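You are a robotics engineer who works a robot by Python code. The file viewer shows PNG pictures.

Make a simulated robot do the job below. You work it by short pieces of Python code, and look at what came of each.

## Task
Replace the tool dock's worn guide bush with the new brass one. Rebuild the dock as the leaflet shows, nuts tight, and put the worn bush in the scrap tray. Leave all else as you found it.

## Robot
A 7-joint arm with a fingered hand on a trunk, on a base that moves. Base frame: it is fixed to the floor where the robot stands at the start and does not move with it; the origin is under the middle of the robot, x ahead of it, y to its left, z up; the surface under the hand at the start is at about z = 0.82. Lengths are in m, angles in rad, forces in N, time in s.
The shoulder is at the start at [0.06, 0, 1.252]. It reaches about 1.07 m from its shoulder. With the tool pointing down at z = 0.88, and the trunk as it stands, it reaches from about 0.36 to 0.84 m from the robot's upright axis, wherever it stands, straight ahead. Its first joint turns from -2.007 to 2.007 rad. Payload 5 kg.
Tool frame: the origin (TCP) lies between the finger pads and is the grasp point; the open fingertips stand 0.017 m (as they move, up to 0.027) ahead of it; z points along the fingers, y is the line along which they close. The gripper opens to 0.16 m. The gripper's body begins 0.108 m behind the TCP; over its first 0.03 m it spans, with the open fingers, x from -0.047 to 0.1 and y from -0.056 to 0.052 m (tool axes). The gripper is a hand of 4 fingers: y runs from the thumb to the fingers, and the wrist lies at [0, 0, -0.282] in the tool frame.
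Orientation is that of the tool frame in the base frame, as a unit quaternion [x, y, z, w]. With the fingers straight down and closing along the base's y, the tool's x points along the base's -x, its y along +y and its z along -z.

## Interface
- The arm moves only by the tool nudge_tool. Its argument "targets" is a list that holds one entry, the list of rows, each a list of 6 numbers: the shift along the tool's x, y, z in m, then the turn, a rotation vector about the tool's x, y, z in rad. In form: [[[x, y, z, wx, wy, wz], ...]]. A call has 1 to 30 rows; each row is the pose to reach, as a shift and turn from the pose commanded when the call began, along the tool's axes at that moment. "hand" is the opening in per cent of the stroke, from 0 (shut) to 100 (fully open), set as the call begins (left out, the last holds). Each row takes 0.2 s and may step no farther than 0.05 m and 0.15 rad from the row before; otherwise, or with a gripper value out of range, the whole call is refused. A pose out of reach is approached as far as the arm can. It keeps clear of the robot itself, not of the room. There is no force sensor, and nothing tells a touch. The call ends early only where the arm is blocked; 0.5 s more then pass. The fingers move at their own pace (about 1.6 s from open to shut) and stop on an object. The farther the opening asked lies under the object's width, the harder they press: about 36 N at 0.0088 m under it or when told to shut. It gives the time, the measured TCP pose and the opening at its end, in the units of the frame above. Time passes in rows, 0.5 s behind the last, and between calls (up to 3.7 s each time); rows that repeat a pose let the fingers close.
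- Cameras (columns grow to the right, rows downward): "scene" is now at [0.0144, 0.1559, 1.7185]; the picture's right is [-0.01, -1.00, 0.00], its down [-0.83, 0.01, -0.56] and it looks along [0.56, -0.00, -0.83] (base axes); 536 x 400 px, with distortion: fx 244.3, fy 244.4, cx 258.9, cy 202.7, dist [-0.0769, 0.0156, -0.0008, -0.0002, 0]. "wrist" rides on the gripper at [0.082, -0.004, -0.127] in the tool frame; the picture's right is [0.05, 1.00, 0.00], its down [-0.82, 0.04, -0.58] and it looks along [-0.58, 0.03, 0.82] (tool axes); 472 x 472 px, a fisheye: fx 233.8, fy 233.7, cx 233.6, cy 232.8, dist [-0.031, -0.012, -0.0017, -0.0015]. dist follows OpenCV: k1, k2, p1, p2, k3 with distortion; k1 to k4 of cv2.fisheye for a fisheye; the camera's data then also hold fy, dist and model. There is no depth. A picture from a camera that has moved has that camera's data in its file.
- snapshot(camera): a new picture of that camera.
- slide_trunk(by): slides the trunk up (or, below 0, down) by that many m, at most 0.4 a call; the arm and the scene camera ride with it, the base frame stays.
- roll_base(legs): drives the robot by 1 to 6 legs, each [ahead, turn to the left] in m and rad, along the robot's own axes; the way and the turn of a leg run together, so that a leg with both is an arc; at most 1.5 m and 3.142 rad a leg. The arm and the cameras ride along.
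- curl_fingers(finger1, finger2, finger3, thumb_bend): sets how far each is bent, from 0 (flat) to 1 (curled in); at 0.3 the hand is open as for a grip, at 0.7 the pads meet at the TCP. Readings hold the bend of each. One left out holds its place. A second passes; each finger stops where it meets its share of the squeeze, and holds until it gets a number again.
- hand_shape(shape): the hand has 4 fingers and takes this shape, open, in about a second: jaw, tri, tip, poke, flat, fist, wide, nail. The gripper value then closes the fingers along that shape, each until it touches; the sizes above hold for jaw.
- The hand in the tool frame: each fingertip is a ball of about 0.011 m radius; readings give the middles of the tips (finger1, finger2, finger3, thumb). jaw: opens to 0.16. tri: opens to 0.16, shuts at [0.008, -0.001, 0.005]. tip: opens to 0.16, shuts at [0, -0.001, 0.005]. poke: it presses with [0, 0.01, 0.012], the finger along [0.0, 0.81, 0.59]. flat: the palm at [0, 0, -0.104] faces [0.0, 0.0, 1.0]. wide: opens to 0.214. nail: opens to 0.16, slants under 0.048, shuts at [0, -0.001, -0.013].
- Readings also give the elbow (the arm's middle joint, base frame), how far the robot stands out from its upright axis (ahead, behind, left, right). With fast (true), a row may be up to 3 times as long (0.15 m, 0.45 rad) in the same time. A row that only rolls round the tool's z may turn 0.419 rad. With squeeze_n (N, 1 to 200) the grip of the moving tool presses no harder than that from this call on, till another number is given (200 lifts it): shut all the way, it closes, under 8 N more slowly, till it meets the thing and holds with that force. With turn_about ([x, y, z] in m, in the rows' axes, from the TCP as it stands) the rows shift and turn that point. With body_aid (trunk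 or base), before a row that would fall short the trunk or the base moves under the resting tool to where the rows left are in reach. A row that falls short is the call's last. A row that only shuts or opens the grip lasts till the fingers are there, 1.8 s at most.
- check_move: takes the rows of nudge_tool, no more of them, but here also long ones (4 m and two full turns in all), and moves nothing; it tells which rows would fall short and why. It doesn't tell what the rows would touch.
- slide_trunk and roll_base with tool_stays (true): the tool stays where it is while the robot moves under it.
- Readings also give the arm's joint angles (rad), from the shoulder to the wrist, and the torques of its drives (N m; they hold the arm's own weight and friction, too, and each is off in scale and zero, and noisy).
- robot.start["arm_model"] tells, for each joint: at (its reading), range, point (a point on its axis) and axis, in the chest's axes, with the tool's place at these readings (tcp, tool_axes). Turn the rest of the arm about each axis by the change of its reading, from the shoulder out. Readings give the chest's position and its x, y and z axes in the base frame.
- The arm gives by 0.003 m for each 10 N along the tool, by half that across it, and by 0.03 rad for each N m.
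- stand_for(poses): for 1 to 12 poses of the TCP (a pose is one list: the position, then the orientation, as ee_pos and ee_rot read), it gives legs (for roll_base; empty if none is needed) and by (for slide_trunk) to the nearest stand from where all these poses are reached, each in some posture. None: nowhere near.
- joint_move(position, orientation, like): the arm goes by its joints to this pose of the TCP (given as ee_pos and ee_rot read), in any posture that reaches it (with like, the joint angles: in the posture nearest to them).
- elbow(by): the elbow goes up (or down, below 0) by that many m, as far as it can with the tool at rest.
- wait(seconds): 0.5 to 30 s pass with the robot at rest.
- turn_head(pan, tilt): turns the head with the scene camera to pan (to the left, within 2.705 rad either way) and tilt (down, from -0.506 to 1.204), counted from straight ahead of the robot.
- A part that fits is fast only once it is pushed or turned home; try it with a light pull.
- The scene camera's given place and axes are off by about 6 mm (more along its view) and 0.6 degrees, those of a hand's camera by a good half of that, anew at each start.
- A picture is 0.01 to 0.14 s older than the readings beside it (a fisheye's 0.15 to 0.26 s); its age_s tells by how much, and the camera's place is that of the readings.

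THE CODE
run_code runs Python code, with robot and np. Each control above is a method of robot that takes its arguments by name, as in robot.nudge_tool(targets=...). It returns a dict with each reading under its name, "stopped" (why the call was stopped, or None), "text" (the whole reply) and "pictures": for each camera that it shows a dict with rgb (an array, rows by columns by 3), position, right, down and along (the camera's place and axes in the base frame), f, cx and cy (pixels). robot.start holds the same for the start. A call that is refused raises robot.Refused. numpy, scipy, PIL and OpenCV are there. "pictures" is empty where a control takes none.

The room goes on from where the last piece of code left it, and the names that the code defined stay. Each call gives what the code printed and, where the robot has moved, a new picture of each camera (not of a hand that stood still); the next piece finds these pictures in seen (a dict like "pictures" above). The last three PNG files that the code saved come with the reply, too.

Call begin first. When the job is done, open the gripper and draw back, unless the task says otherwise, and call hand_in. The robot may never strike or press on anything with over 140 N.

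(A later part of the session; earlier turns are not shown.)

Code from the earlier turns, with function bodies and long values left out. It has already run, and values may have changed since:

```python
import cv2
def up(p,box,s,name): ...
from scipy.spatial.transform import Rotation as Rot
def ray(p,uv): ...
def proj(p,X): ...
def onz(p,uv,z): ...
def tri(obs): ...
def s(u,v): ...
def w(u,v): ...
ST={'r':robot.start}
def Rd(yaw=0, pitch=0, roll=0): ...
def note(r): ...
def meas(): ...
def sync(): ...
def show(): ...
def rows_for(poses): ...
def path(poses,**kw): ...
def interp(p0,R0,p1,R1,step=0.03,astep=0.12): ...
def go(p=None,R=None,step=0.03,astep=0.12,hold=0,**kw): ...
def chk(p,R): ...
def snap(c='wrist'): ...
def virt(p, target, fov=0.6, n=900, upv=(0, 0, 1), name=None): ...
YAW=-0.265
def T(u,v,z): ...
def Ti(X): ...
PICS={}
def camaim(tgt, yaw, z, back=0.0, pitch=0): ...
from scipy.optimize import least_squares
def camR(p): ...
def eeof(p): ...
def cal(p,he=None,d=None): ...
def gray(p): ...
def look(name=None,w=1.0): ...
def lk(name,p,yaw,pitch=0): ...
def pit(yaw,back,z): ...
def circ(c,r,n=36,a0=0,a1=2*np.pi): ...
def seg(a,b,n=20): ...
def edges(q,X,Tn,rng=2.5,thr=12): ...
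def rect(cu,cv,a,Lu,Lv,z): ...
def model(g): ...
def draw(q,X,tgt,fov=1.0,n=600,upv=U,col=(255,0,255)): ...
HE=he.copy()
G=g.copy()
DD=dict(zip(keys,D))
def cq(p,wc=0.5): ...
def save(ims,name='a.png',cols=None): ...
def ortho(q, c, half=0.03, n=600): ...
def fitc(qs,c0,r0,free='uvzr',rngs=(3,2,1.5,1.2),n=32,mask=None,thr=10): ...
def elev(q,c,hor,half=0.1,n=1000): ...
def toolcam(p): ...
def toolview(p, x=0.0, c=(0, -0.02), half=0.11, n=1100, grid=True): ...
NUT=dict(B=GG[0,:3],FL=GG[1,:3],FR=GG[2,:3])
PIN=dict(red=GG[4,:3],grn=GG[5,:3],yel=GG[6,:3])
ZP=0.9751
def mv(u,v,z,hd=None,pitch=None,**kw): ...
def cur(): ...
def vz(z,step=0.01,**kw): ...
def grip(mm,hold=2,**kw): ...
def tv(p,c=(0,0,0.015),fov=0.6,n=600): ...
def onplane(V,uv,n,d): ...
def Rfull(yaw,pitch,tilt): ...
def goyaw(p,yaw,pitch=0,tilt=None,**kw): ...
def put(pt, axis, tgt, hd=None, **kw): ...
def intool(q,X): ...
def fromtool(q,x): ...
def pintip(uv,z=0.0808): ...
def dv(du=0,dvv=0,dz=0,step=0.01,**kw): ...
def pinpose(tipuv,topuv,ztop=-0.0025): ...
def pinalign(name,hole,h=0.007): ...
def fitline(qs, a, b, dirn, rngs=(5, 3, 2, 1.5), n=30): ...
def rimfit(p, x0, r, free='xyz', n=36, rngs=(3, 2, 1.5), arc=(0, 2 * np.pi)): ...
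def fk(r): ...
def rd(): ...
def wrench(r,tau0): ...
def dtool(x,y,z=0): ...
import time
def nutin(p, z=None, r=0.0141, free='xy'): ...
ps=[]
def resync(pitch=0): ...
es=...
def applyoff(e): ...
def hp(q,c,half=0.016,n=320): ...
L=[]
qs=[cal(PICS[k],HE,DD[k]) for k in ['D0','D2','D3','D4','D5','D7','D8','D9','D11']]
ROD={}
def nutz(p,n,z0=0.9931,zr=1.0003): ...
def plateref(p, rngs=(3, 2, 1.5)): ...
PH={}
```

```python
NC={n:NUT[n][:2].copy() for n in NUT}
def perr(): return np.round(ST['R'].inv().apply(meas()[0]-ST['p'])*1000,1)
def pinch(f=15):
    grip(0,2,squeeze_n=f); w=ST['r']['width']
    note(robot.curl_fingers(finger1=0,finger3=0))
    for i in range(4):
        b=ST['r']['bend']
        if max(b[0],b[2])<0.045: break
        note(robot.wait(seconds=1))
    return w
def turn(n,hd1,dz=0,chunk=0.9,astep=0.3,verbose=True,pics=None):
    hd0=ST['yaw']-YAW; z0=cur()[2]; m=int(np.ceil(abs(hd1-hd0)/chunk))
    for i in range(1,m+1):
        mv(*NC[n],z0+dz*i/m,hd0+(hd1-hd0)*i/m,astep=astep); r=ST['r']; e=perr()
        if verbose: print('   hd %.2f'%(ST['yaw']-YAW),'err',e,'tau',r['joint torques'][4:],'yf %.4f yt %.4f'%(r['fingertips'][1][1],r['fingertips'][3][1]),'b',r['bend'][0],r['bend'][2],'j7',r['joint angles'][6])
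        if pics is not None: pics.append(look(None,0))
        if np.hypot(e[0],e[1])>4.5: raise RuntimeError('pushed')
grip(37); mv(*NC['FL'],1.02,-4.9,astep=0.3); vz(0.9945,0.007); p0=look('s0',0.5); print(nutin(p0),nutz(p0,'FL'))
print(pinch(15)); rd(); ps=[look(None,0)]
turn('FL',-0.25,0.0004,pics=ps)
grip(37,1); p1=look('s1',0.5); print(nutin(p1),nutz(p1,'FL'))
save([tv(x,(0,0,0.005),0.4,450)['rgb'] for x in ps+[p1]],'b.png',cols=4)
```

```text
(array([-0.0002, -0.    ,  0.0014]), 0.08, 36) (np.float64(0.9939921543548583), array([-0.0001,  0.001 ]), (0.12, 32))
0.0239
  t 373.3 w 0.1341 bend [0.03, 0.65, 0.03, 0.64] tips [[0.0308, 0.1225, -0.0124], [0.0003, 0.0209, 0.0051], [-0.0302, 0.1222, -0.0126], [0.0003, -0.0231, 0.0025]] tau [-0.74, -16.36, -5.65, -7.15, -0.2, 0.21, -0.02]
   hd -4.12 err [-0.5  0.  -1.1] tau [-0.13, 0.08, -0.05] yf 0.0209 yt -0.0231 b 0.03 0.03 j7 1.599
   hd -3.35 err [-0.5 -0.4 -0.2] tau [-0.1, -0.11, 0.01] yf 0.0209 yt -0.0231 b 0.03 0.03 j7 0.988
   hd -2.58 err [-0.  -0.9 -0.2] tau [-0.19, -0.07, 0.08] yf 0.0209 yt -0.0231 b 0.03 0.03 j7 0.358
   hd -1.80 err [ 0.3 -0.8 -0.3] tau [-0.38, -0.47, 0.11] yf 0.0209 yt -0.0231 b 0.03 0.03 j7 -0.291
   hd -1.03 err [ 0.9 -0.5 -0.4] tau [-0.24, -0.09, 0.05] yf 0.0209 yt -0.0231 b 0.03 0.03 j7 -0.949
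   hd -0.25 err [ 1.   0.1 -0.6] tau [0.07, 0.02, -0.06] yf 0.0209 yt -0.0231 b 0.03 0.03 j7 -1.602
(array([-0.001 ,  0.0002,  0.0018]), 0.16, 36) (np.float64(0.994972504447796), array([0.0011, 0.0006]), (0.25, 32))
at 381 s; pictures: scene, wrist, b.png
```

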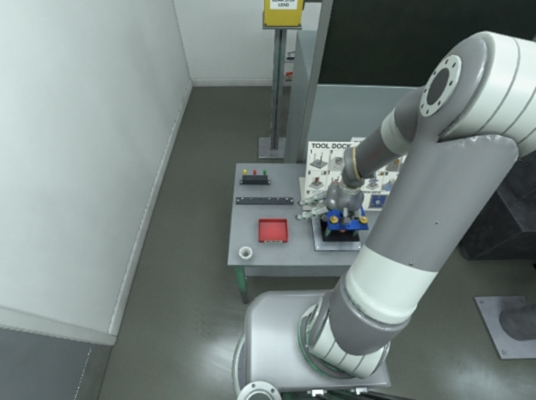

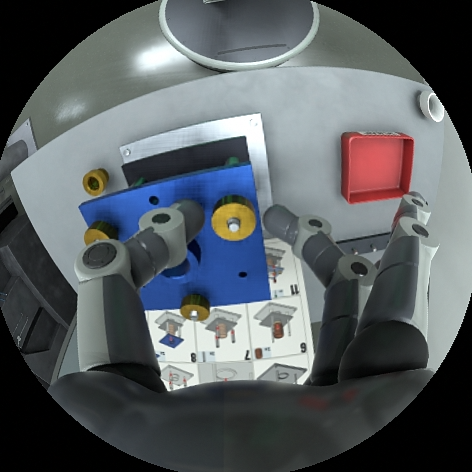

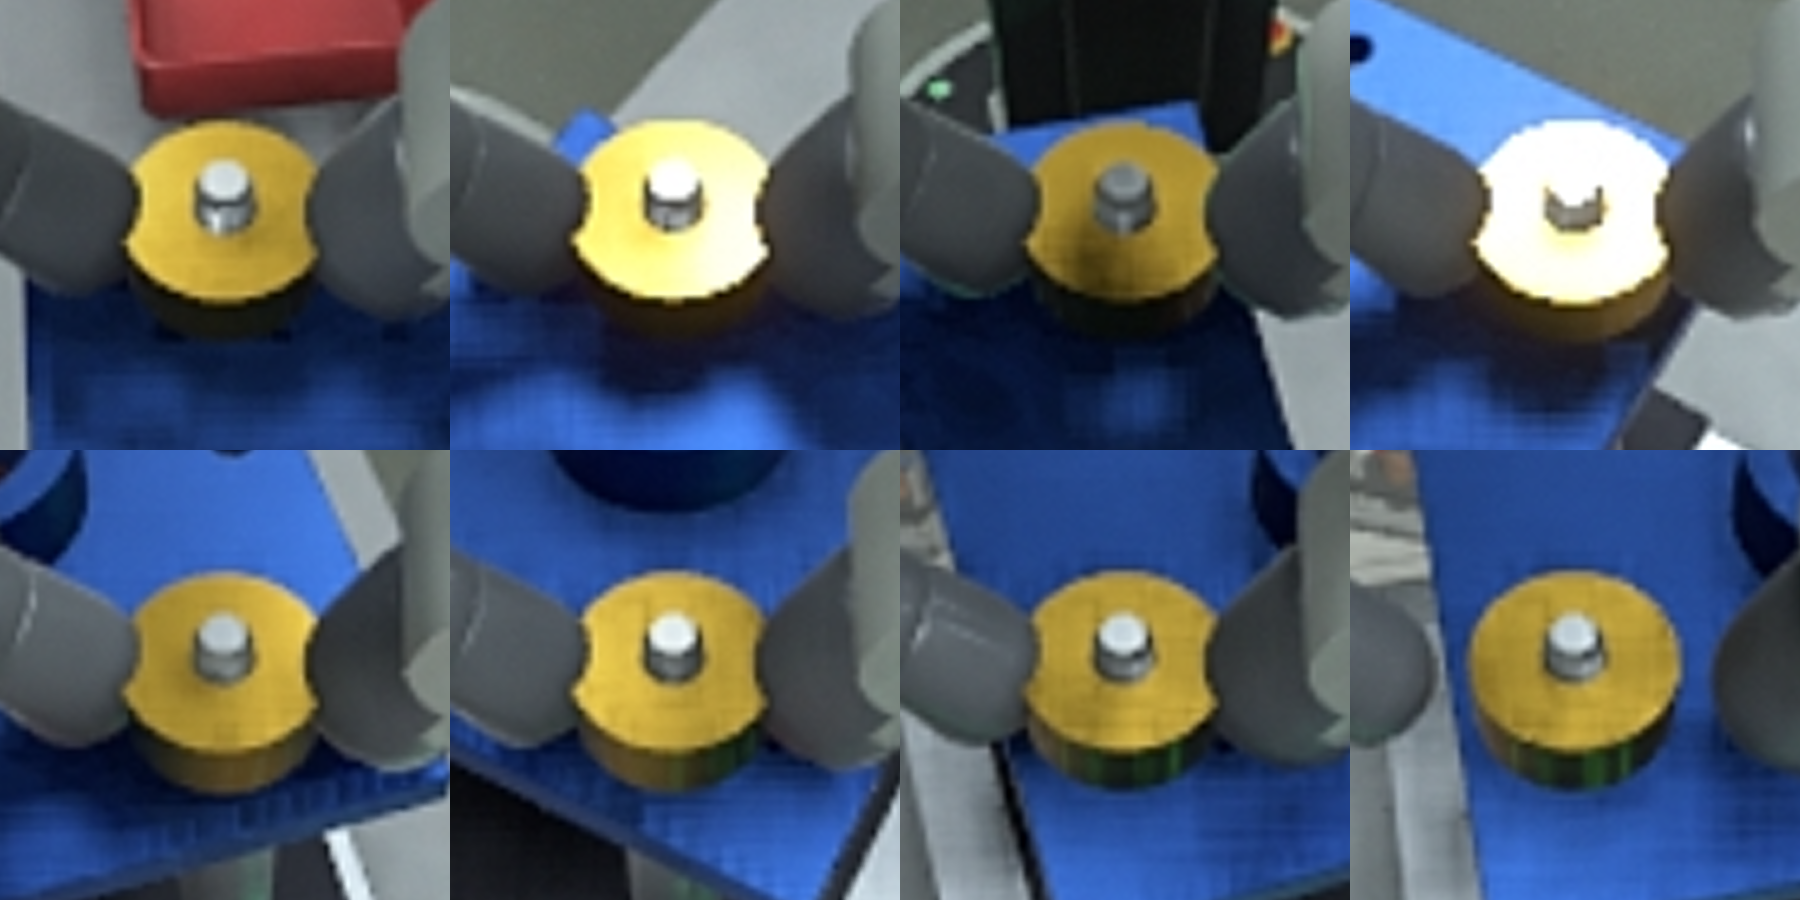

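```python
NZ={n:0.9931 for n in NUT}; NZ['FL']=0.9945; TURNS={n:0 for n in NUT}; TURNS['FL']=4.65+2.0
PITCH=0.00125
def tauavg(k=2):
    ts=[]
    for i in range(k): ts.append(note(robot.wait(seconds=0.5))['joint torques'])
    return np.mean(ts,0)
def nutmeas(p,n):
    q=cq(p,0.4); f=fitc([q],np.r_[NC[n],NZ[n]],0.0141,'uv'); c=Ti(q['position']); h=f[0][:2]-c[:2]; k=np.linalg.norm(h)/(c[2]-NZ[n]); h/=np.linalg.norm(h)
    d=f[0][:2]-NC[n]; return NZ[n]+d@h/k, d@np.array([-h[1],h[0]]), f[1]
def gripz(n): return max(0.9945,NZ[n]-0.0015)
def unscrew(n,hd0,hd1,pull=0.003,f=15,verbose=False):
    if cur()[2]<NZ[n]+0.012: vz(NZ[n]+0.016,0.008)
    mv(*NC[n],cur()[2],hd0,astep=0.4); vz(gripz(n),0.008); p0=look(None,0.5); z0=nutmeas(p0,n); zr=nutz(p0,n,NZ[n])[0]
    w=pinch(f); rise=PITCH*(hd1-hd0)/(2*np.pi); zend=max(0.9945,NZ[n]+rise-0.0015)
    turn(n,hd1,zend-cur()[2],chunk=1.2,verbose=verbose); NZ[n]+=rise; TURNS[n]+=hd1-hd0
    t0=tauavg(); pa=look(None,0); dv(dz=pull); t1=tauavg(); pb=look(None,0); r=dict(ST['r']); r['joint torques']=t1; F=wrench(r,t0)[0]
    dz=Ti(eeof(pb)[0])[2]-Ti(eeof(pa)[0])[2]
    print(n,'turns %.2f'%(TURNS[n]/2/np.pi),'before: z %.4f lat %.4f'%z0[:2],'byrod %.4f'%zr,'model now %.4f'%NZ[n],'w',w,'pull F',F,'dz %.4f'%dz)
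    return F[2],p0,pa,pb
L=[]
for i in range(3):
    F,p0,pa,pb=unscrew('FL',-4.9,-0.25); L+=[p0,pa,pb]
    if F>-3: break
    dv(dz=-0.003); grip(37,1)
save([tv(x,(0,0,0.005),0.4,400)['rgb'] for x in L],'b.png',cols=3)
```

```text
FL turns 1.80 before: z 0.9956 lat 0.0003 byrod 0.9948 model now 0.9954 w 0.0163 pull F [-0.5  3.3 -7.3] dz -0.0001
FL turns 2.54 before: z 0.9962 lat -0.0002 byrod 0.9959 model now 0.9964 w 0.0186 pull F [-0.5  3.3 -4.7] dz 0.0003
FL turns 3.28 before: z 0.9974 lat 0.0000 byrod 0.9968 model now 0.9973 w 0.0224 pull F [ 0.3  0.5 -3.9] dz 0.0007
at 443 s; pictures: scene, wrist, b.png
```

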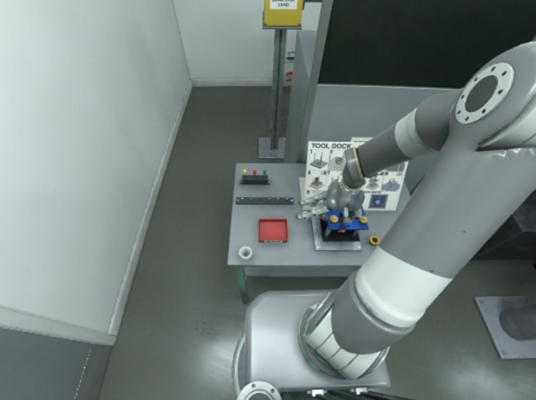

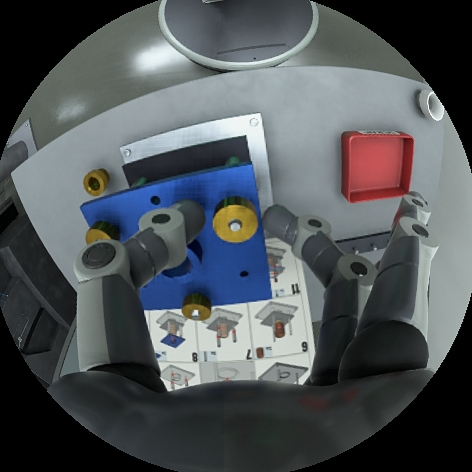

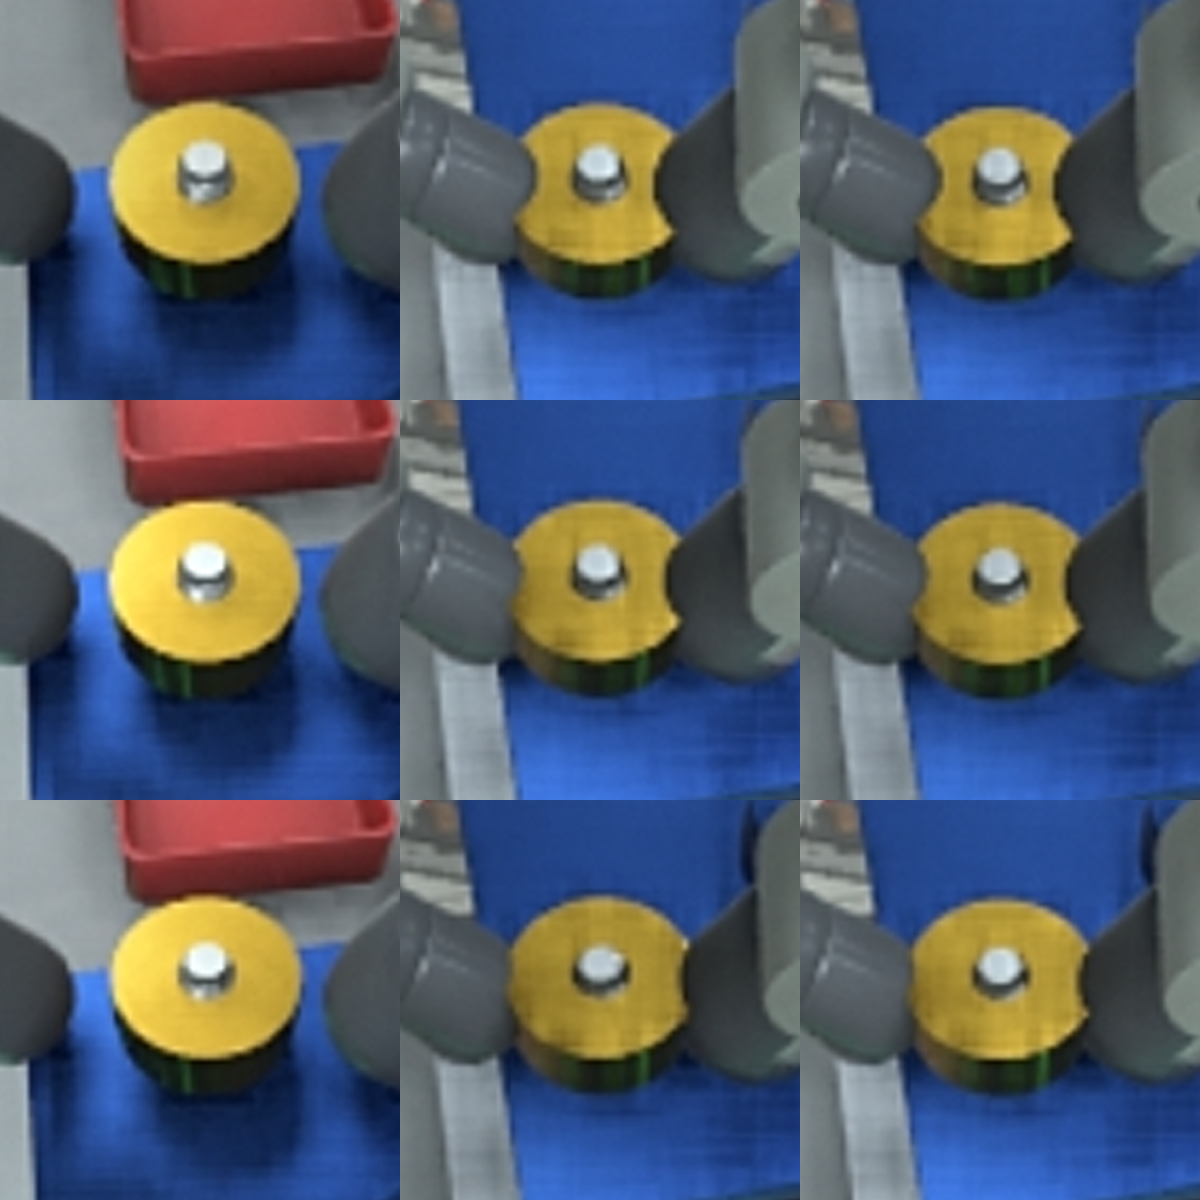

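```python
def unscrew(n,hd0,hd1,pull=0.004,f=15,verbose=False):
    if cur()[2]<NZ[n]+0.010 and NZ[n]<1.002: vz(NZ[n]+0.012,0.008)
    mv(*NC[n],cur()[2],hd0,astep=0.4); vz(gripz(n),0.008); p0=look(None,0.5); z0=nutmeas(p0,n)
    assert abs(z0[0]-NZ[n])<0.003 and abs(z0[1])<0.002, z0
    w=pinch(f); rise=PITCH*(hd1-hd0)/(2*np.pi); zend=max(0.9945,NZ[n]+rise-0.0015)
    turn(n,hd1,zend-cur()[2],chunk=1.2,verbose=verbose); NZ[n]+=rise; TURNS[n]+=hd1-hd0
    t0=tauavg(1); pa=look(None,0); z1=fk(ST['r'])[0][2]; dv(dz=pull); t1=tauavg(1); pb=look(None,0); r=dict(ST['r']); r['joint torques']=t1; F=wrench(r,t0)[0]
    dz=fk(ST['r'])[0][2]-z1; dn=nutmeas(pb,n)[0]-nutmeas(pa,n)[0]
    print(n,'turns %.2f'%(TURNS[n]/2/np.pi),'before: z %.4f lat %.4f'%z0[:2],'model now %.4f'%NZ[n],'w',w,'pull F',F,'dz %.4f dn %.4f'%(dz,dn),'elbow',ST['r']['elbow'],'j7',ST['r']['joint angles'][6])
    free=(dz>0.0027) or (F[2]>-2.5 and dz>0.002)
    return free,p0,pa,pb
def loop(n,hd0,hd1,k):
    L=[]; t=time.time(); free=False
    for i in range(k):
        free,p0,pa,pb=unscrew(n,hd0,hd1); L+=[pb]
        if free: print('FREE?'); L+=[pa]; break
        dv(dz=-0.004); grip(37,1)
    save([tv(x,(0,0,0.005),0.4,350)['rgb'] for x in L],'b.png',cols=min(5,len(L))); print('wall',time.time()-t); return free
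loop('FL',-4.9,-0.25,6)
```

```text
FL turns 4.02 before: z 0.9976 lat -0.0003 model now 0.9982 w 0.0241 pull F [-0.8 -2.2 -7.8] dz 0.0016 dn -0.0000 elbow [0.2834, 0.0832, 1.5897] j7 -1.363
FL turns 4.76 before: z 0.9987 lat -0.0000 model now 0.9991 w 0.022 pull F [2.2 3.4 0.1] dz 0.0028 dn 0.0041 elbow [0.2759, 0.0686, 1.5892] j7 -1.307
FREE?
wall 71.66184329986572
at 480 s; pictures: scene, wrist, b.png
```

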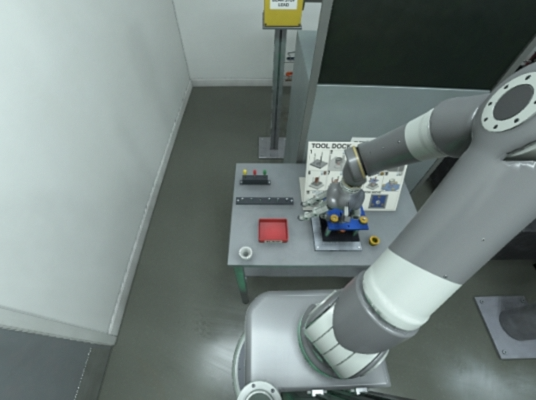

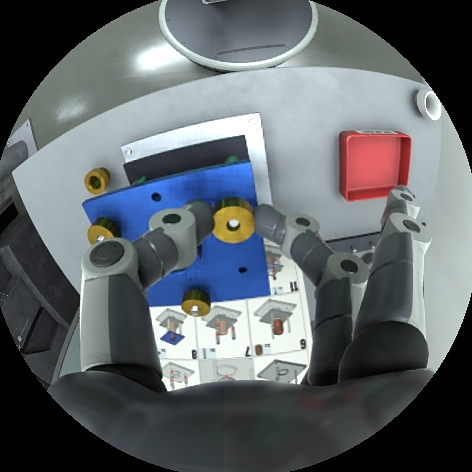

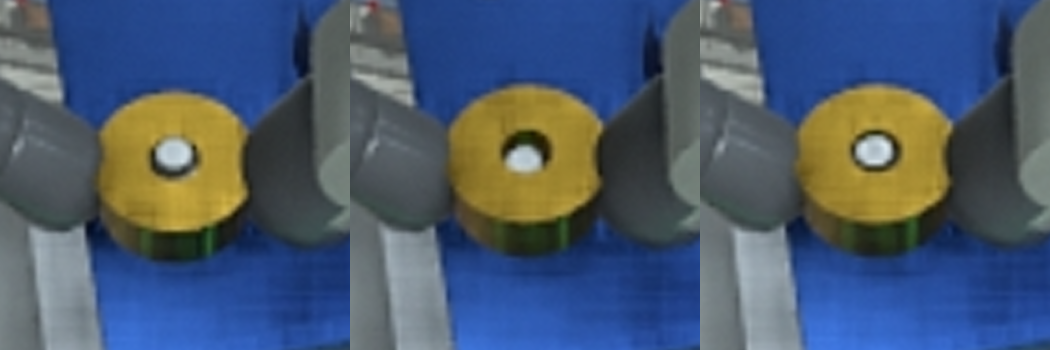

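```python
rd()
NPARK={'FL':(-0.095,0.26),'FR':(-0.095,0.20),'B':(-0.095,0.14)}
def parknut(n):
    vz(1.035,0.004); pa=look(None,0.5); f=rimfit(pa,(0,0,-0.0015),0.0141,'xyzab'); print('in hand',f); rd()
    vz(1.05); mv(*NPARK[n],1.05,-4.71,astep=0.14); vz(0.86,0.025); pb=look(None,0.5); f=rimfit(pb,(0,0,-0.0015),0.0141,'xyzab'); print('in hand',f); show()
    t0=tauavg(1); vz(0.840,0.005); t1=tauavg(1); r=dict(ST['r']); r['joint torques']=t1; print(wrench(r,t0)); pc=look(None,0)
    save([tv(x,(0,0,0.005),0.5,500)['rgb'] for x in (pa,pb,pc)],'b.png')
parknut('FL')
```

```text
t 480.3 w 0.1254 bend [0.1, 0.65, 0.11, 0.64] tips [[0.0302, 0.1125, -0.0052], [-0.0002, 0.0198, 0.006], [-0.0303, 0.1114, -0.0045], [0.001, -0.0226, 0.0043]] tau [-0.79, -16.09, 3.7, -6.63, -0.03, 0.11, 0.01]
in hand (array([-0.0017, -0.0002, -0.0004,  0.0251,  0.006 ,  0.0141]), 0.15, 32)
  t 483.0 w 0.1255 bend [0.1, 0.65, 0.11, 0.64] tips [[0.03, 0.1133, -0.0055], [-0.0002, 0.0198, 0.006], [-0.0303, 0.1114, -0.0045], [0.001, -0.0226, 0.0043]] tau [-0.28, -14.41, 2.85, -7.88, 0.11, 0.14, 0.05]
in hand (array([-0.0011, -0.0002, -0.0012,  0.0325,  0.0239,  0.0141]), 0.08, 30)
t 494.9 pos [0.5157 0.2458 0.8602] err mm [-0.7 -0.   0.2] rot err [ 0.    -0.     0.006] w 0.1256 q [-0.522, 0.691, -0.244, 2.403, 1.131, 0.194, 2.244]
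(array([-0.8,  2.5, -4.1]), array([ 0.21,  0.29, -0.07]))
at 497 s; pictures: scene, wrist, b.png
```

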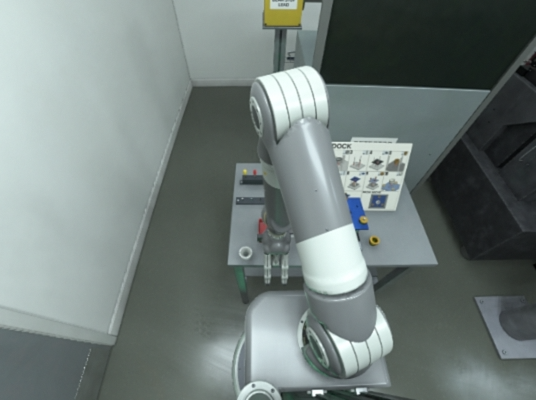

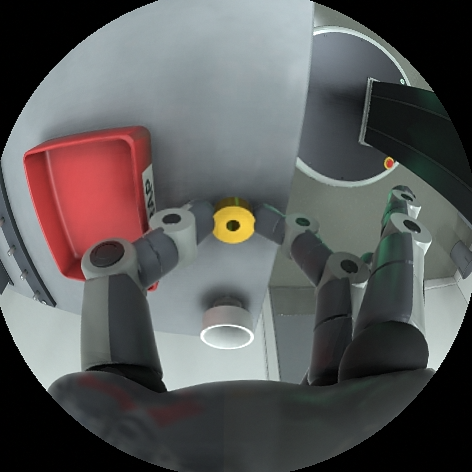

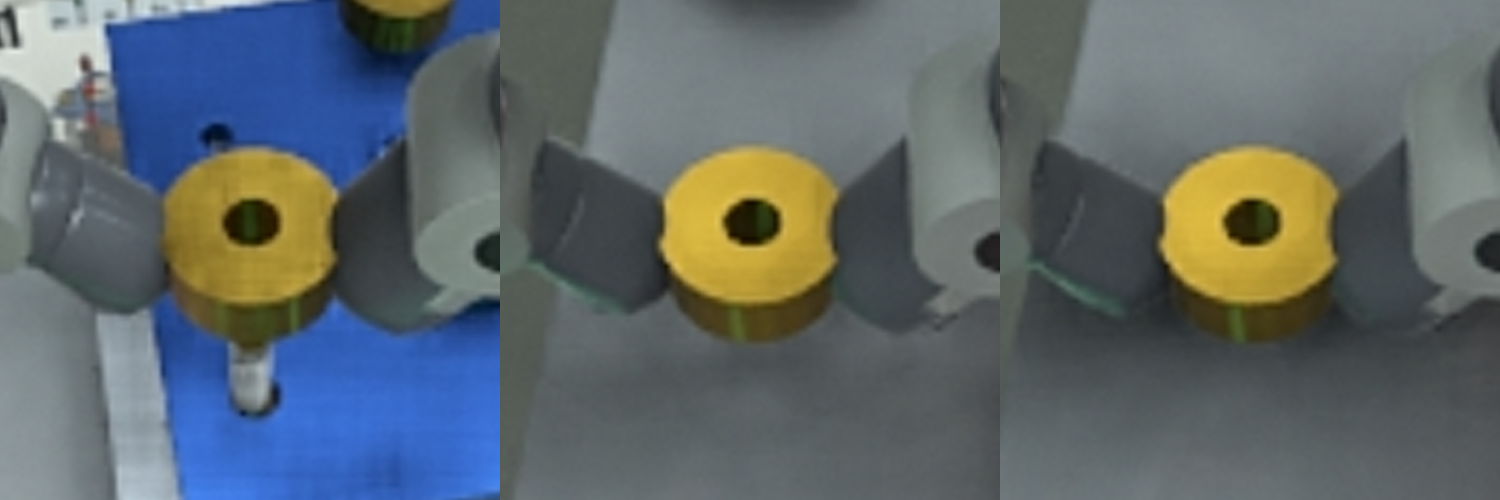

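```python
NP={}
def dropnut(n):
    vz(0.8382,0.002); grip(37,2); pa=look(None,0.5); vz(0.87,0.01); pb=look(None,0.5)
    f=fitc([cq(pa),cq(pb)],np.r_[NPARK[n],0.8385],0.0141,'uv'); print('parked',f); NP[n]=f[0][:3]
    vz(1.04,0.03); return pa,pb
pa,pb=dropnut('FL')
def pinch(f=15):
    grip(0,2,squeeze_n=f); w=ST['r']['width']
    for i in range(5):
        note(robot.curl_fingers(finger1=0,finger3=0)); b=ST['r']['bend']
        if max(b[0],b[2])<0.045: break
    else: print('  spare fingers at',b)
    return w
mv(*NC['FR'],1.04,-2.9); vz(1.01); vz(0.9945,0.008); p0=look('t0',0.5); print(nutmeas(p0,'FR'),nutin(p0)); show()
print(pinch(15)); rd(); ps=[look(None,0)]
turn('FR',-2.3,0,chunk=0.1,astep=0.05); ps.append(look(None,0))
save([tv(x,(0,0,0.005),0.6,450)['rgb'] for x in [pa,pb]+ps],'b.png')
```

```text
parked (array([-0.0934,  0.2601,  0.8385,  0.0141]), 0.25, 64)
(np.float64(0.9936288656872958), np.float64(-0.00016682669841378288), 0.27) (array([ 0.0003, -0.0004,  0.0014]), 0.18, 36)
t 508.9 pos [ 0.4901 -0.0724  0.9962] err mm [-1.1  0.3  1.7] rot err [-0.    -0.002 -0.003] w 0.0358 q [0.059, 0.485, -0.529, 2.149, 0.244, 0.705, 0.258]
  spare fingers at [0.0, 0.65, 0.11, 0.65]
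0.0199
  t 515.3 w 0.1416 bend [0.0, 0.65, 0.11, 0.65] tips [[0.0294, 0.1291, -0.0191], [0.0, 0.0202, 0.006], [-0.0305, 0.1113, -0.0042], [-0.0006, -0.0233, 0.0039]] tau [-0.59, -18.56, -4.64, -8.9, -0.11, -0.27, 0.08]
   hd -2.81 err [-0.3 -0.3 -0.2] tau [-0.1, -0.13, -0.05] yf 0.0202 yt -0.0233 b 0.0 0.11 j7 0.194
   hd -2.73 err [-0.3 -0.4 -0.2] tau [-0.16, -0.22, 0.08] yf 0.0202 yt -0.0233 b 0.0 0.11 j7 0.129
   hd -2.64 err [-0.3 -0.4 -0.2] tau [-0.22, -0.22, -0.07] yf 0.0202 yt -0.0233 b 0.0 0.11 j7 0.059
   hd -2.56 err [-0.2 -0.5 -0.3] tau [-0.11, -0.09, 0.0] yf 0.0202 yt -0.0233 b 0.0 0.11 j7 -0.009
   hd -2.47 err [-0.2 -0.3 -0.2] tau [-0.21, -0.56, 0.09] yf 0.0202 yt -0.0233 b 0.0 0.11 j7 -0.086
   hd -2.39 err [-0.2 -0.4 -0.3] tau [-0.17, -0.25, 0.05] yf 0.0202 yt -0.0233 b 0.0 0.11 j7 -0.15
   hd -2.30 err [-0.2 -0.3 -0.3] tau [-0.33, -0.47, -0.09] yf 0.0202 yt -0.0233 b 0.0 0.11 j7 -0.225
at 520 s; pictures: scene, wrist, b.png
```

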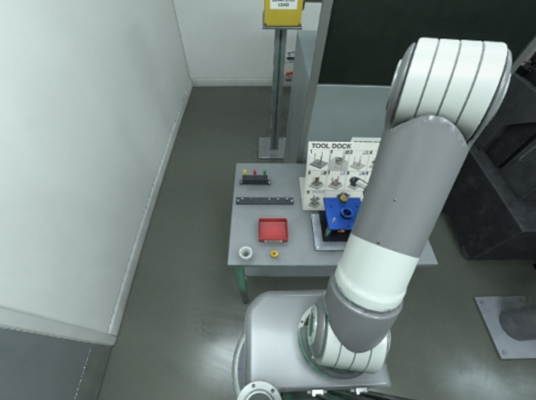

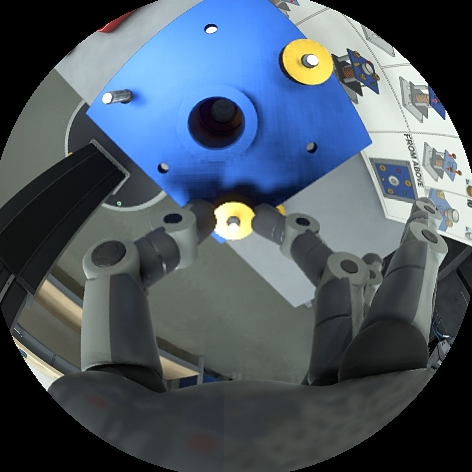

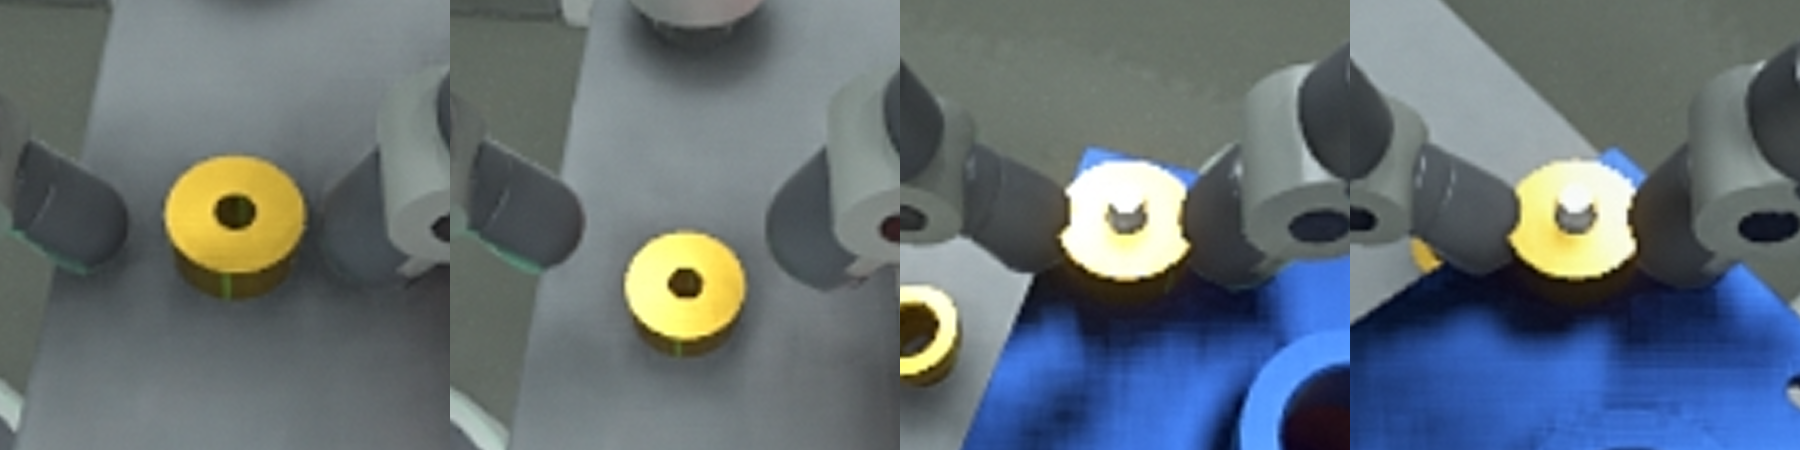

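```python
TURNS['FR']=0.6; NZ['FR']=0.9932
grip(37,3); rd()
note(robot.curl_fingers(finger1=0,finger2=0.72,finger3=0,thumb_bend=0.72)); rd(); pa=look(None,0.5); rd()
note(robot.wait(seconds=2)); rd(); print(perr()); pb=look(None,0)
save([tv(x,(0,0,0.005),0.6,450)['rgb'] for x in [pa,pb]],'b.png')
```

```text
t 521.9 w 0.0352 bend [0.01, 0.61, 0.02, 0.61] tips [[0.03, 0.1248, -0.0151], [0.0, 0.0288, 0.0066], [-0.0303, 0.1233, -0.0149], [0.0004, -0.031, 0.0055]] tau [-0.45, -19.31, -3.16, -8.86, 0.02, 0.15, 0.02]
  t 523.2 w 0.1351 bend [0.0, 0.65, 0.01, 0.69] tips [[0.0295, 0.1279, -0.0187], [0.0004, 0.0192, 0.0065], [-0.0303, 0.125, -0.0159], [0.0006, -0.0168, 0.0052]] tau [0.34, -18.92, -2.9, -10.23, 0.1, -1.58, 0.06]
  t 523.7 w 0.1336 bend [0.0, 0.65, 0.01, 0.68] tips [[0.0295, 0.1279, -0.0187], [-0.0003, 0.0204, 0.0072], [-0.0303, 0.125, -0.0159], [-0.0003, -0.0156, 0.0044]] tau [0.15, -20.77, -4.01, -11.78, 0.12, -1.81, 0.04]
  t 525.7 w 0.1337 bend [0.0, 0.65, 0.01, 0.68] tips [[0.0295, 0.1279, -0.0187], [-0.0003, 0.0204, 0.0072], [-0.0303, 0.125, -0.0159], [-0.0003, -0.0156, 0.0044]] tau [0.44, -19.59, -4.74, -11.88, -0.01, -1.8, 0.12]
[-0.9 -4.6 -0.1]
at 526 s; pictures: scene, wrist, b.png
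```

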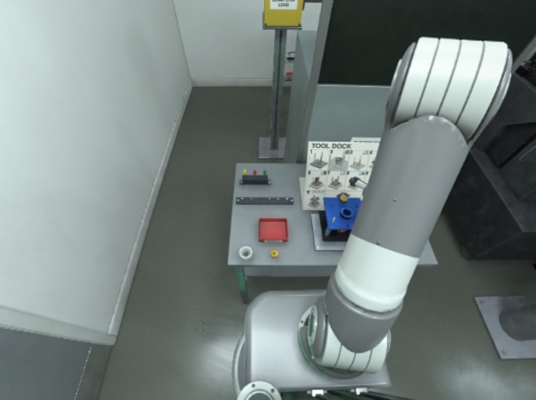

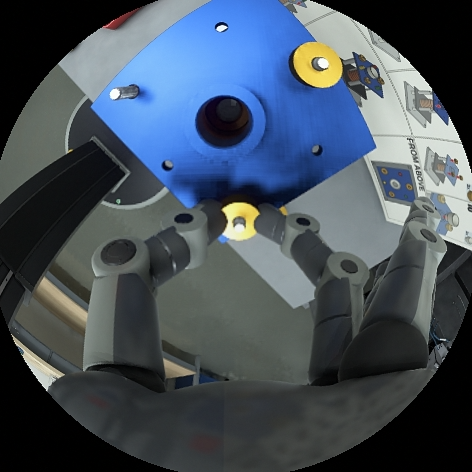

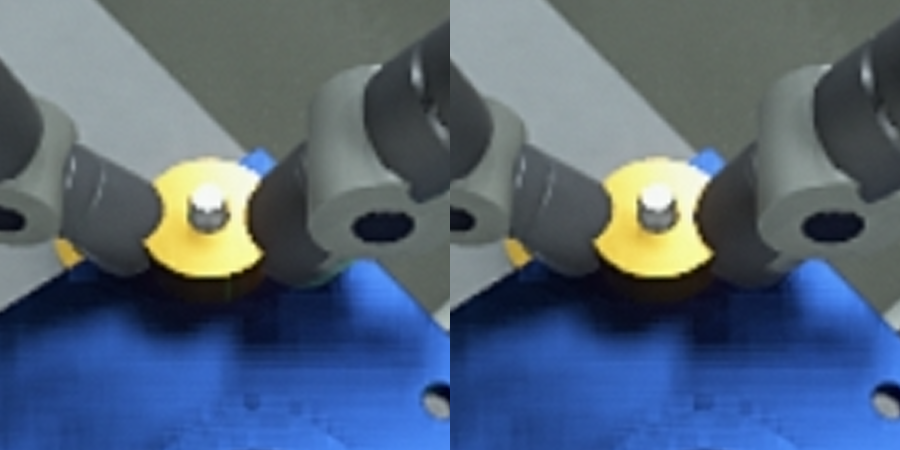

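```python
for f2,tb in [(0.67,0.655),(0.68,0.665)]:
    grip(37,3); t0=tauavg(2)
    note(robot.curl_fingers(finger1=0,finger2=f2,finger3=0,thumb_bend=tb)); rd(); t1=tauavg(2); rd(); r=dict(ST['r']); r['joint torques']=t1; print(perr(),wrench(r,t0)); pa,pb=pb,look(None,0)
save([tv(x,(0,0,0.005),0.6,450)['rgb'] for x in [pa,pb]],'b.png')
```

```text
t 529.1 w 0.1402 bend [0.0, 0.64, 0.0, 0.66] tips [[0.0297, 0.1283, -0.0178], [-0.0004, 0.0223, 0.0078], [-0.0296, 0.1259, -0.0153], [-0.0003, -0.0234, 0.0054]] tau [-1.18, -19.0, -3.45, -9.23, 0.1, -0.72, -0.02]
  t 530.1 w 0.1412 bend [0.0, 0.65, 0.0, 0.64] tips [[0.0297, 0.1283, -0.0178], [0.0004, 0.0206, 0.0069], [-0.0296, 0.1259, -0.0153], [-0.0001, -0.024, 0.004]] tau [0.08, -19.13, -3.25, -8.62, 0.03, -0.31, -0.07]
[-0.5  0.3 -0.1] (array([0.1, 1.9, 0.1]), array([ 0.07,  0.11, -0.09]))
  t 533.5 w 0.1311 bend [0.02, 0.65, 0.0, 0.67] tips [[0.0301, 0.1234, -0.0132], [-0.0001, 0.0185, 0.007], [-0.0306, 0.1263, -0.0155], [-0.0003, -0.0188, 0.0041]] tau [0.17, -17.71, -3.25, -9.69, 0.07, -0.55, 0.07]
  t 534.5 w 0.1341 bend [0.02, 0.67, 0.0, 0.68] tips [[0.0301, 0.1234, -0.0132], [-0.0003, 0.0174, 0.0072], [-0.0306, 0.1263, -0.0155], [0.0001, -0.0224, 0.0075]] tau [-0.49, -15.02, -1.83, -6.15, 0.14, -0.16, 0.01]
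[ 0.3 -0.2 -1.2] (array([0.8, 0.4, 5.9]), array([ 0.03, -0.05, -0.01]))
at 535 s; pictures: scene, wrist, b.png
```

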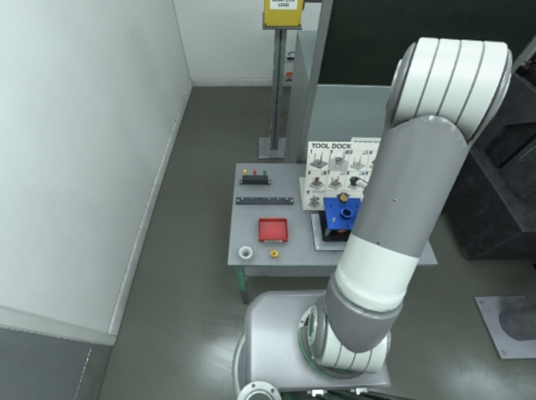

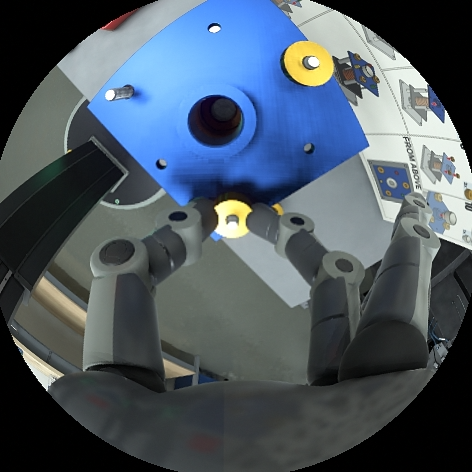

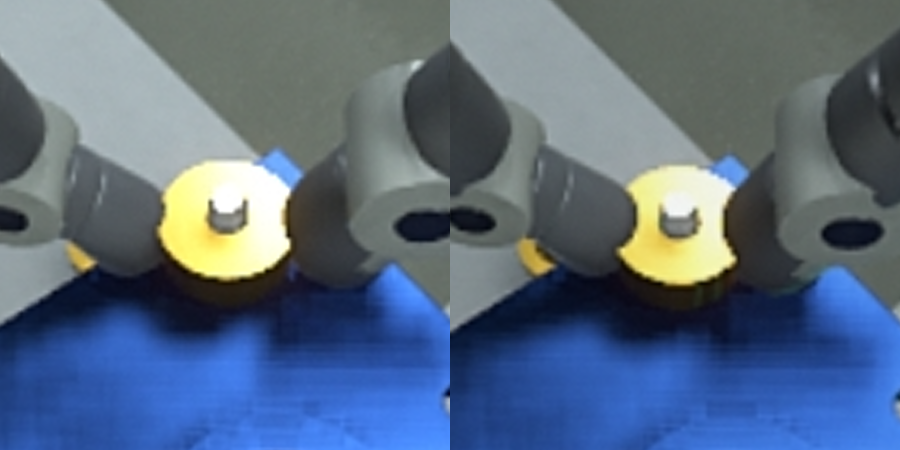

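```python
def pinch(f=None,f2=0.672,tb=0.655):
    note(robot.curl_fingers(finger1=0,finger2=f2,finger3=0,thumb_bend=tb)); r=ST['r']
    if max(r['bend'][0],r['bend'][2])>0.045: print('  spare fingers at',r['bend'])
    return round(r['fingertips'][1][1]-r['fingertips'][3][1]-0.0224,4)
def unscrew(n,hd0,hd1,pull=0.004,verbose=False):
    vz(NZ[n]+0.016,0.01)
    mv(*NC[n],cur()[2],hd0,astep=0.4); vz(gripz(n),0.008); p0=look(None,0.5); z0=nutmeas(p0,n)
    assert abs(z0[0]-NZ[n])<0.003 and abs(z0[1])<0.002, z0
    w=pinch(); rise=PITCH*(hd1-hd0)/(2*np.pi); zend=max(0.9945,NZ[n]+rise-0.0015)
    turn(n,hd1,zend-cur()[2],chunk=1.2,verbose=verbose); NZ[n]+=rise; TURNS[n]+=hd1-hd0
    s='%s turns %.2f before: z %.4f lat %.4f model now %.4f w %.4f elbow %s j7 %.2f'%(n,TURNS[n]/2/np.pi,z0[0],z0[1],NZ[n],w,ST['r']['elbow'],ST['r']['joint angles'][6])
    if TURNS[n]<3.4*2*np.pi: print(s); return False,p0,look(None,0)
    t0=tauavg(1); pa=look(None,0); z1=fk(ST['r'])[0][2]; dv(dz=pull); t1=tauavg(1); pb=look(None,0); r=dict(ST['r']); r['joint torques']=t1; F=wrench(r,t0)[0]
    dz=fk(ST['r'])[0][2]-z1; dn=nutmeas(pb,n)[0]-nutmeas(pa,n)[0]
    print(s,'pull F',F,'dz %.4f dn %.4f'%(dz,dn))
    free=(dn>0.0025 and F[2]>-3.5)
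    if not free: dv(dz=-pull)
    return free,pa,pb
def loop(n,hd0,hd1,k,**kw):
    L=[]; t=time.time(); free=False
    for i in range(k):
        free,pa,pb=unscrew(n,hd0,hd1,**kw); L+=[pb]
        if free: print('FREE?'); L+=[pa]; break
        grip(37,1)
    save([tv(x,(0,0,0.005),0.4,350)['rgb'] for x in L],'b.png',cols=min(5,len(L))); print('wall',time.time()-t); return free
grip(37,1); loop('FR',-2.9,0.45,3,verbose=True)
```

```text
hd -1.78 err [-0.8  1.3  0.5] tau [-0.01, 0.57, -0.01] yf 0.0169 yt -0.0232 b 0.0 0.0 j7 -0.639
   hd -0.67 err [-0.1  0.6 -1. ] tau [-0.16, 0.59, 0.09] yf 0.0179 yt -0.0239 b 0.0 0.0 j7 -1.557
   hd 0.45 err [-0.7  0.7 -2.1] tau [-0.05, 0.32, 0.01] yf 0.0191 yt -0.0223 b 0.0 0.0 j7 -2.513
FR turns 0.63 before: z 0.9938 lat -0.0007 model now 0.9939 w 0.0233 elbow [0.2905, 0.0732, 1.5839] j7 -2.51
   hd -1.78 err [ 0.8 -0.6 -0.3] tau [0.19, 0.82, -0.03] yf 0.0167 yt -0.0232 b 0.0 0.0 j7 -0.592
   hd -0.67 err [ 0.3  1.3 -1.6] tau [-0.22, 0.46, 0.06] yf 0.0180 yt -0.0243 b 0.0 0.0 j7 -1.518
   hd 0.45 err [-1.   1.3 -1.7] tau [-0.3, 0.26, 0.03] yf 0.0180 yt -0.0214 b 0.0 0.0 j7 -2.459
FR turns 1.16 before: z 0.9945 lat -0.0004 model now 0.9945 w 0.0226 elbow [0.2821, 0.065, 1.5813] j7 -2.46
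   hd -1.78 err [0.5 1.7 0. ] tau [0.11, 1.03, 0.04] yf 0.0168 yt -0.0265 b 0.0 0.0 j7 -0.553
   hd -0.67 err [ 1.   2.1 -1.4] tau [-0.39, 0.78, 0.05] yf 0.0168 yt -0.0255 b 0.0 0.0 j7 -1.492
   hd 0.45 err [-1.2  0.3  0.4] tau [-0.15, 0.12, 0.04] yf 0.0188 yt -0.0230 b 0.0 0.0 j7 -2.436
FR turns 1.70 before: z 0.9957 lat -0.0007 model now 0.9952 w 0.0166 elbow [0.2802, 0.0641, 1.5814] j7 -2.44
wall 78.63220739364624
at 565 s; pictures: scene, wrist, b.png
```

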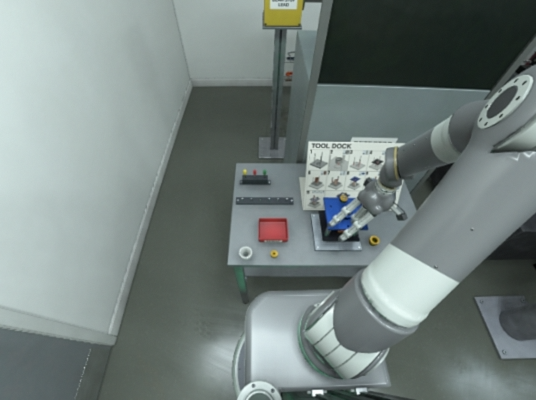

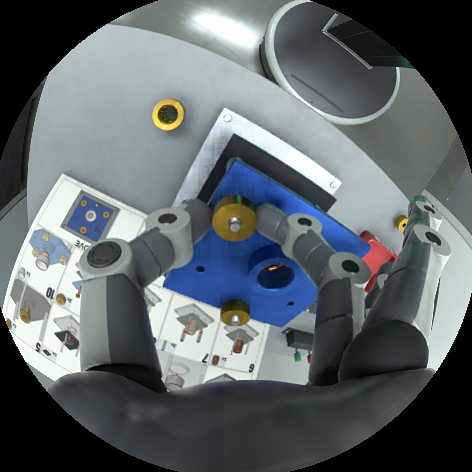

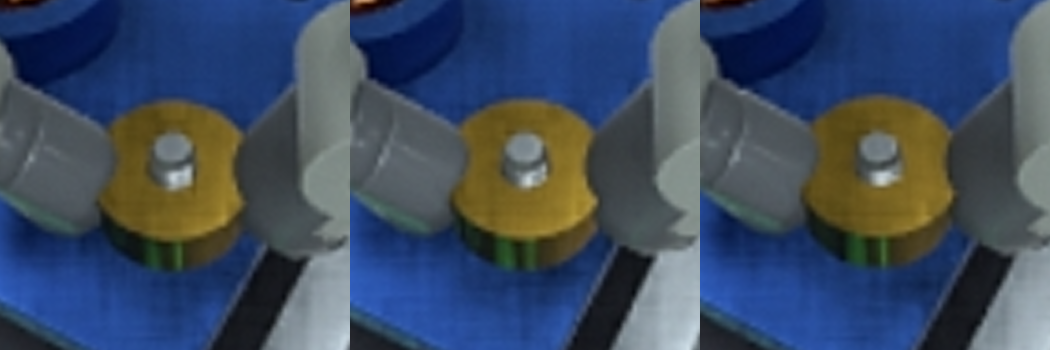

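```python
pinch.__defaults__=(None,0.66,0.655)
loop('FR',-2.9,0.45,7)
```

```text
FR turns 2.23 before: z 0.9952 lat -0.0001 model now 0.9959 w 0.0219 elbow [0.2734, 0.0539, 1.582] j7 -2.40
FR turns 2.76 before: z 0.9958 lat -0.0003 model now 0.9965 w 0.0226 elbow [0.2685, 0.0452, 1.5769] j7 -2.37
FR turns 3.29 before: z 0.9964 lat -0.0000 model now 0.9972 w 0.0233 elbow [0.2581, 0.0412, 1.5768] j7 -2.33
FR turns 3.83 before: z 0.9965 lat 0.0001 model now 0.9979 w 0.0225 elbow [0.2505, 0.0339, 1.5751] j7 -2.30 pull F [-0.4  2.1 -8.8] dz 0.0023 dn 0.0001
FR turns 4.36 before: z 0.9994 lat -0.0003 model now 0.9985 w 0.0229 elbow [0.245, 0.0283, 1.5703] j7 -2.25 pull F [ 2.2 -0.8 -0.8] dz 0.0038 dn 0.0040
FREE?
wall 89.57150626182556
at 620 s; pictures: scene, wrist, b.png
```

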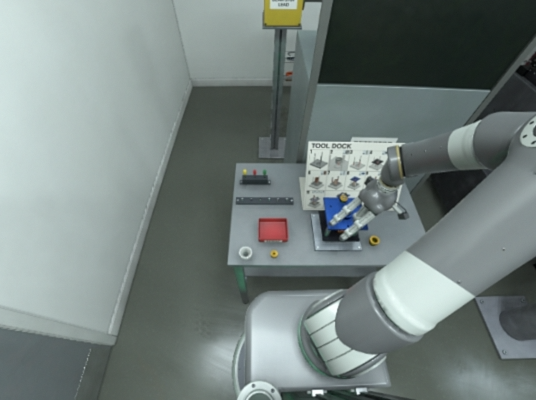

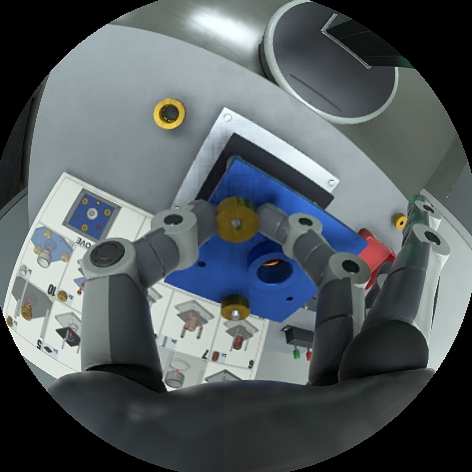

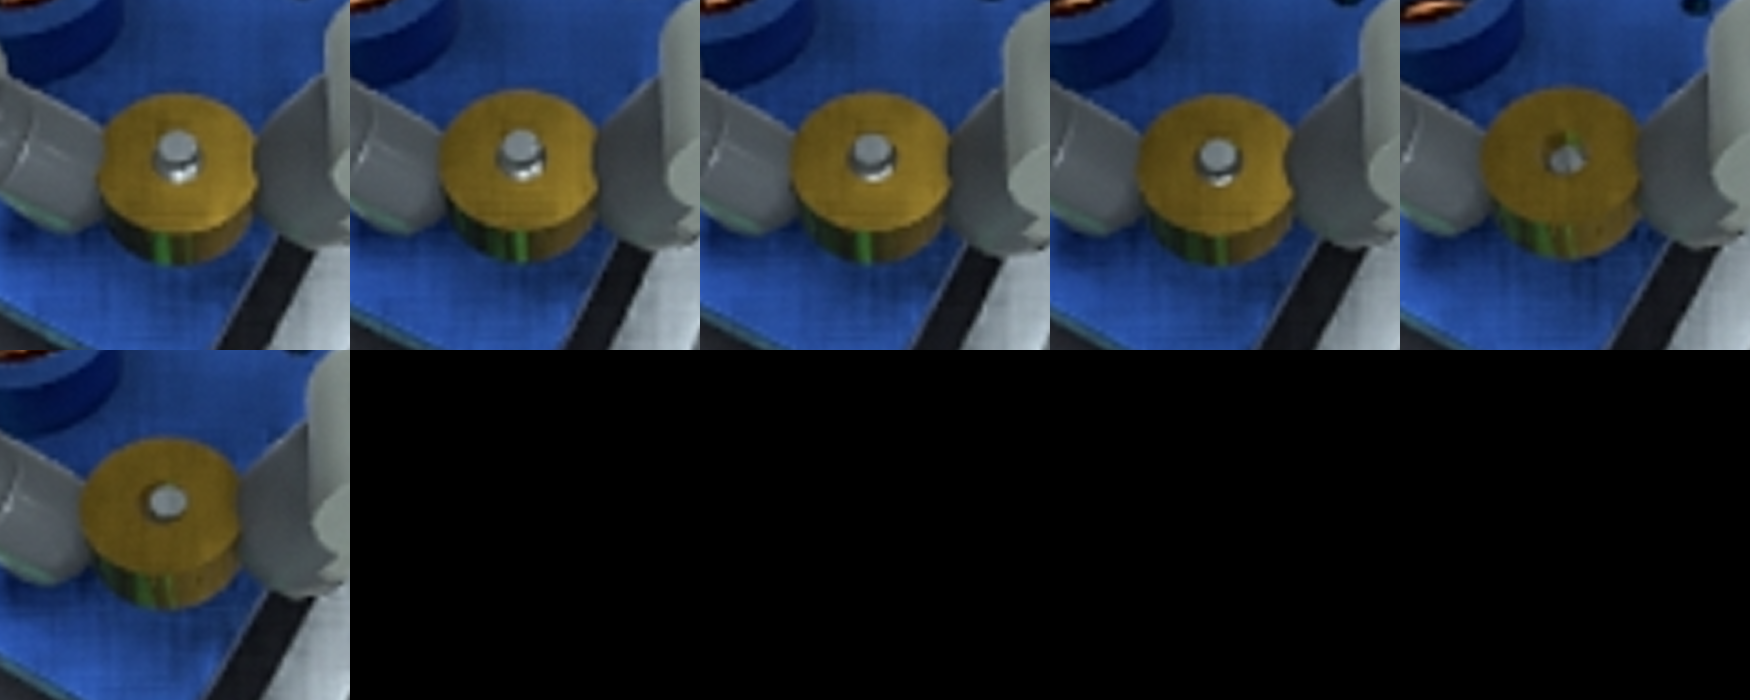

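```python
parknut('FR')
```

```text
in hand (array([ 0.0002,  0.0027, -0.0016,  0.0237, -0.015 ,  0.0141]), 0.12, 25)
  t 623.1 w 0.1362 bend [0.0, 0.63, 0.0, 0.64] tips [[0.0299, 0.1261, -0.0163], [0.0, 0.0224, 0.007], [-0.03, 0.1262, -0.0156], [0.0006, -0.0213, 0.0013]] tau [0.97, -16.12, 3.22, -8.05, 0.06, 0.34, 0.07]
in hand (array([ 0.    ,  0.0031, -0.0021,  0.0941, -0.0021,  0.0141]), 0.08, 33)
t 635.6 pos [0.5008 0.1897 0.8592] err mm [ 0.1  1.8 -0.8] rot err [ 0.    -0.     0.002] w 0.1359 q [-0.157, 0.665, -0.052, 2.436, 0.686, 0.059, 2.541]
(array([-1.4,  0.7, -3.1]), array([ 0.23,  0.17, -0.05]))
at 638 s; pictures: scene, wrist, b.png
```

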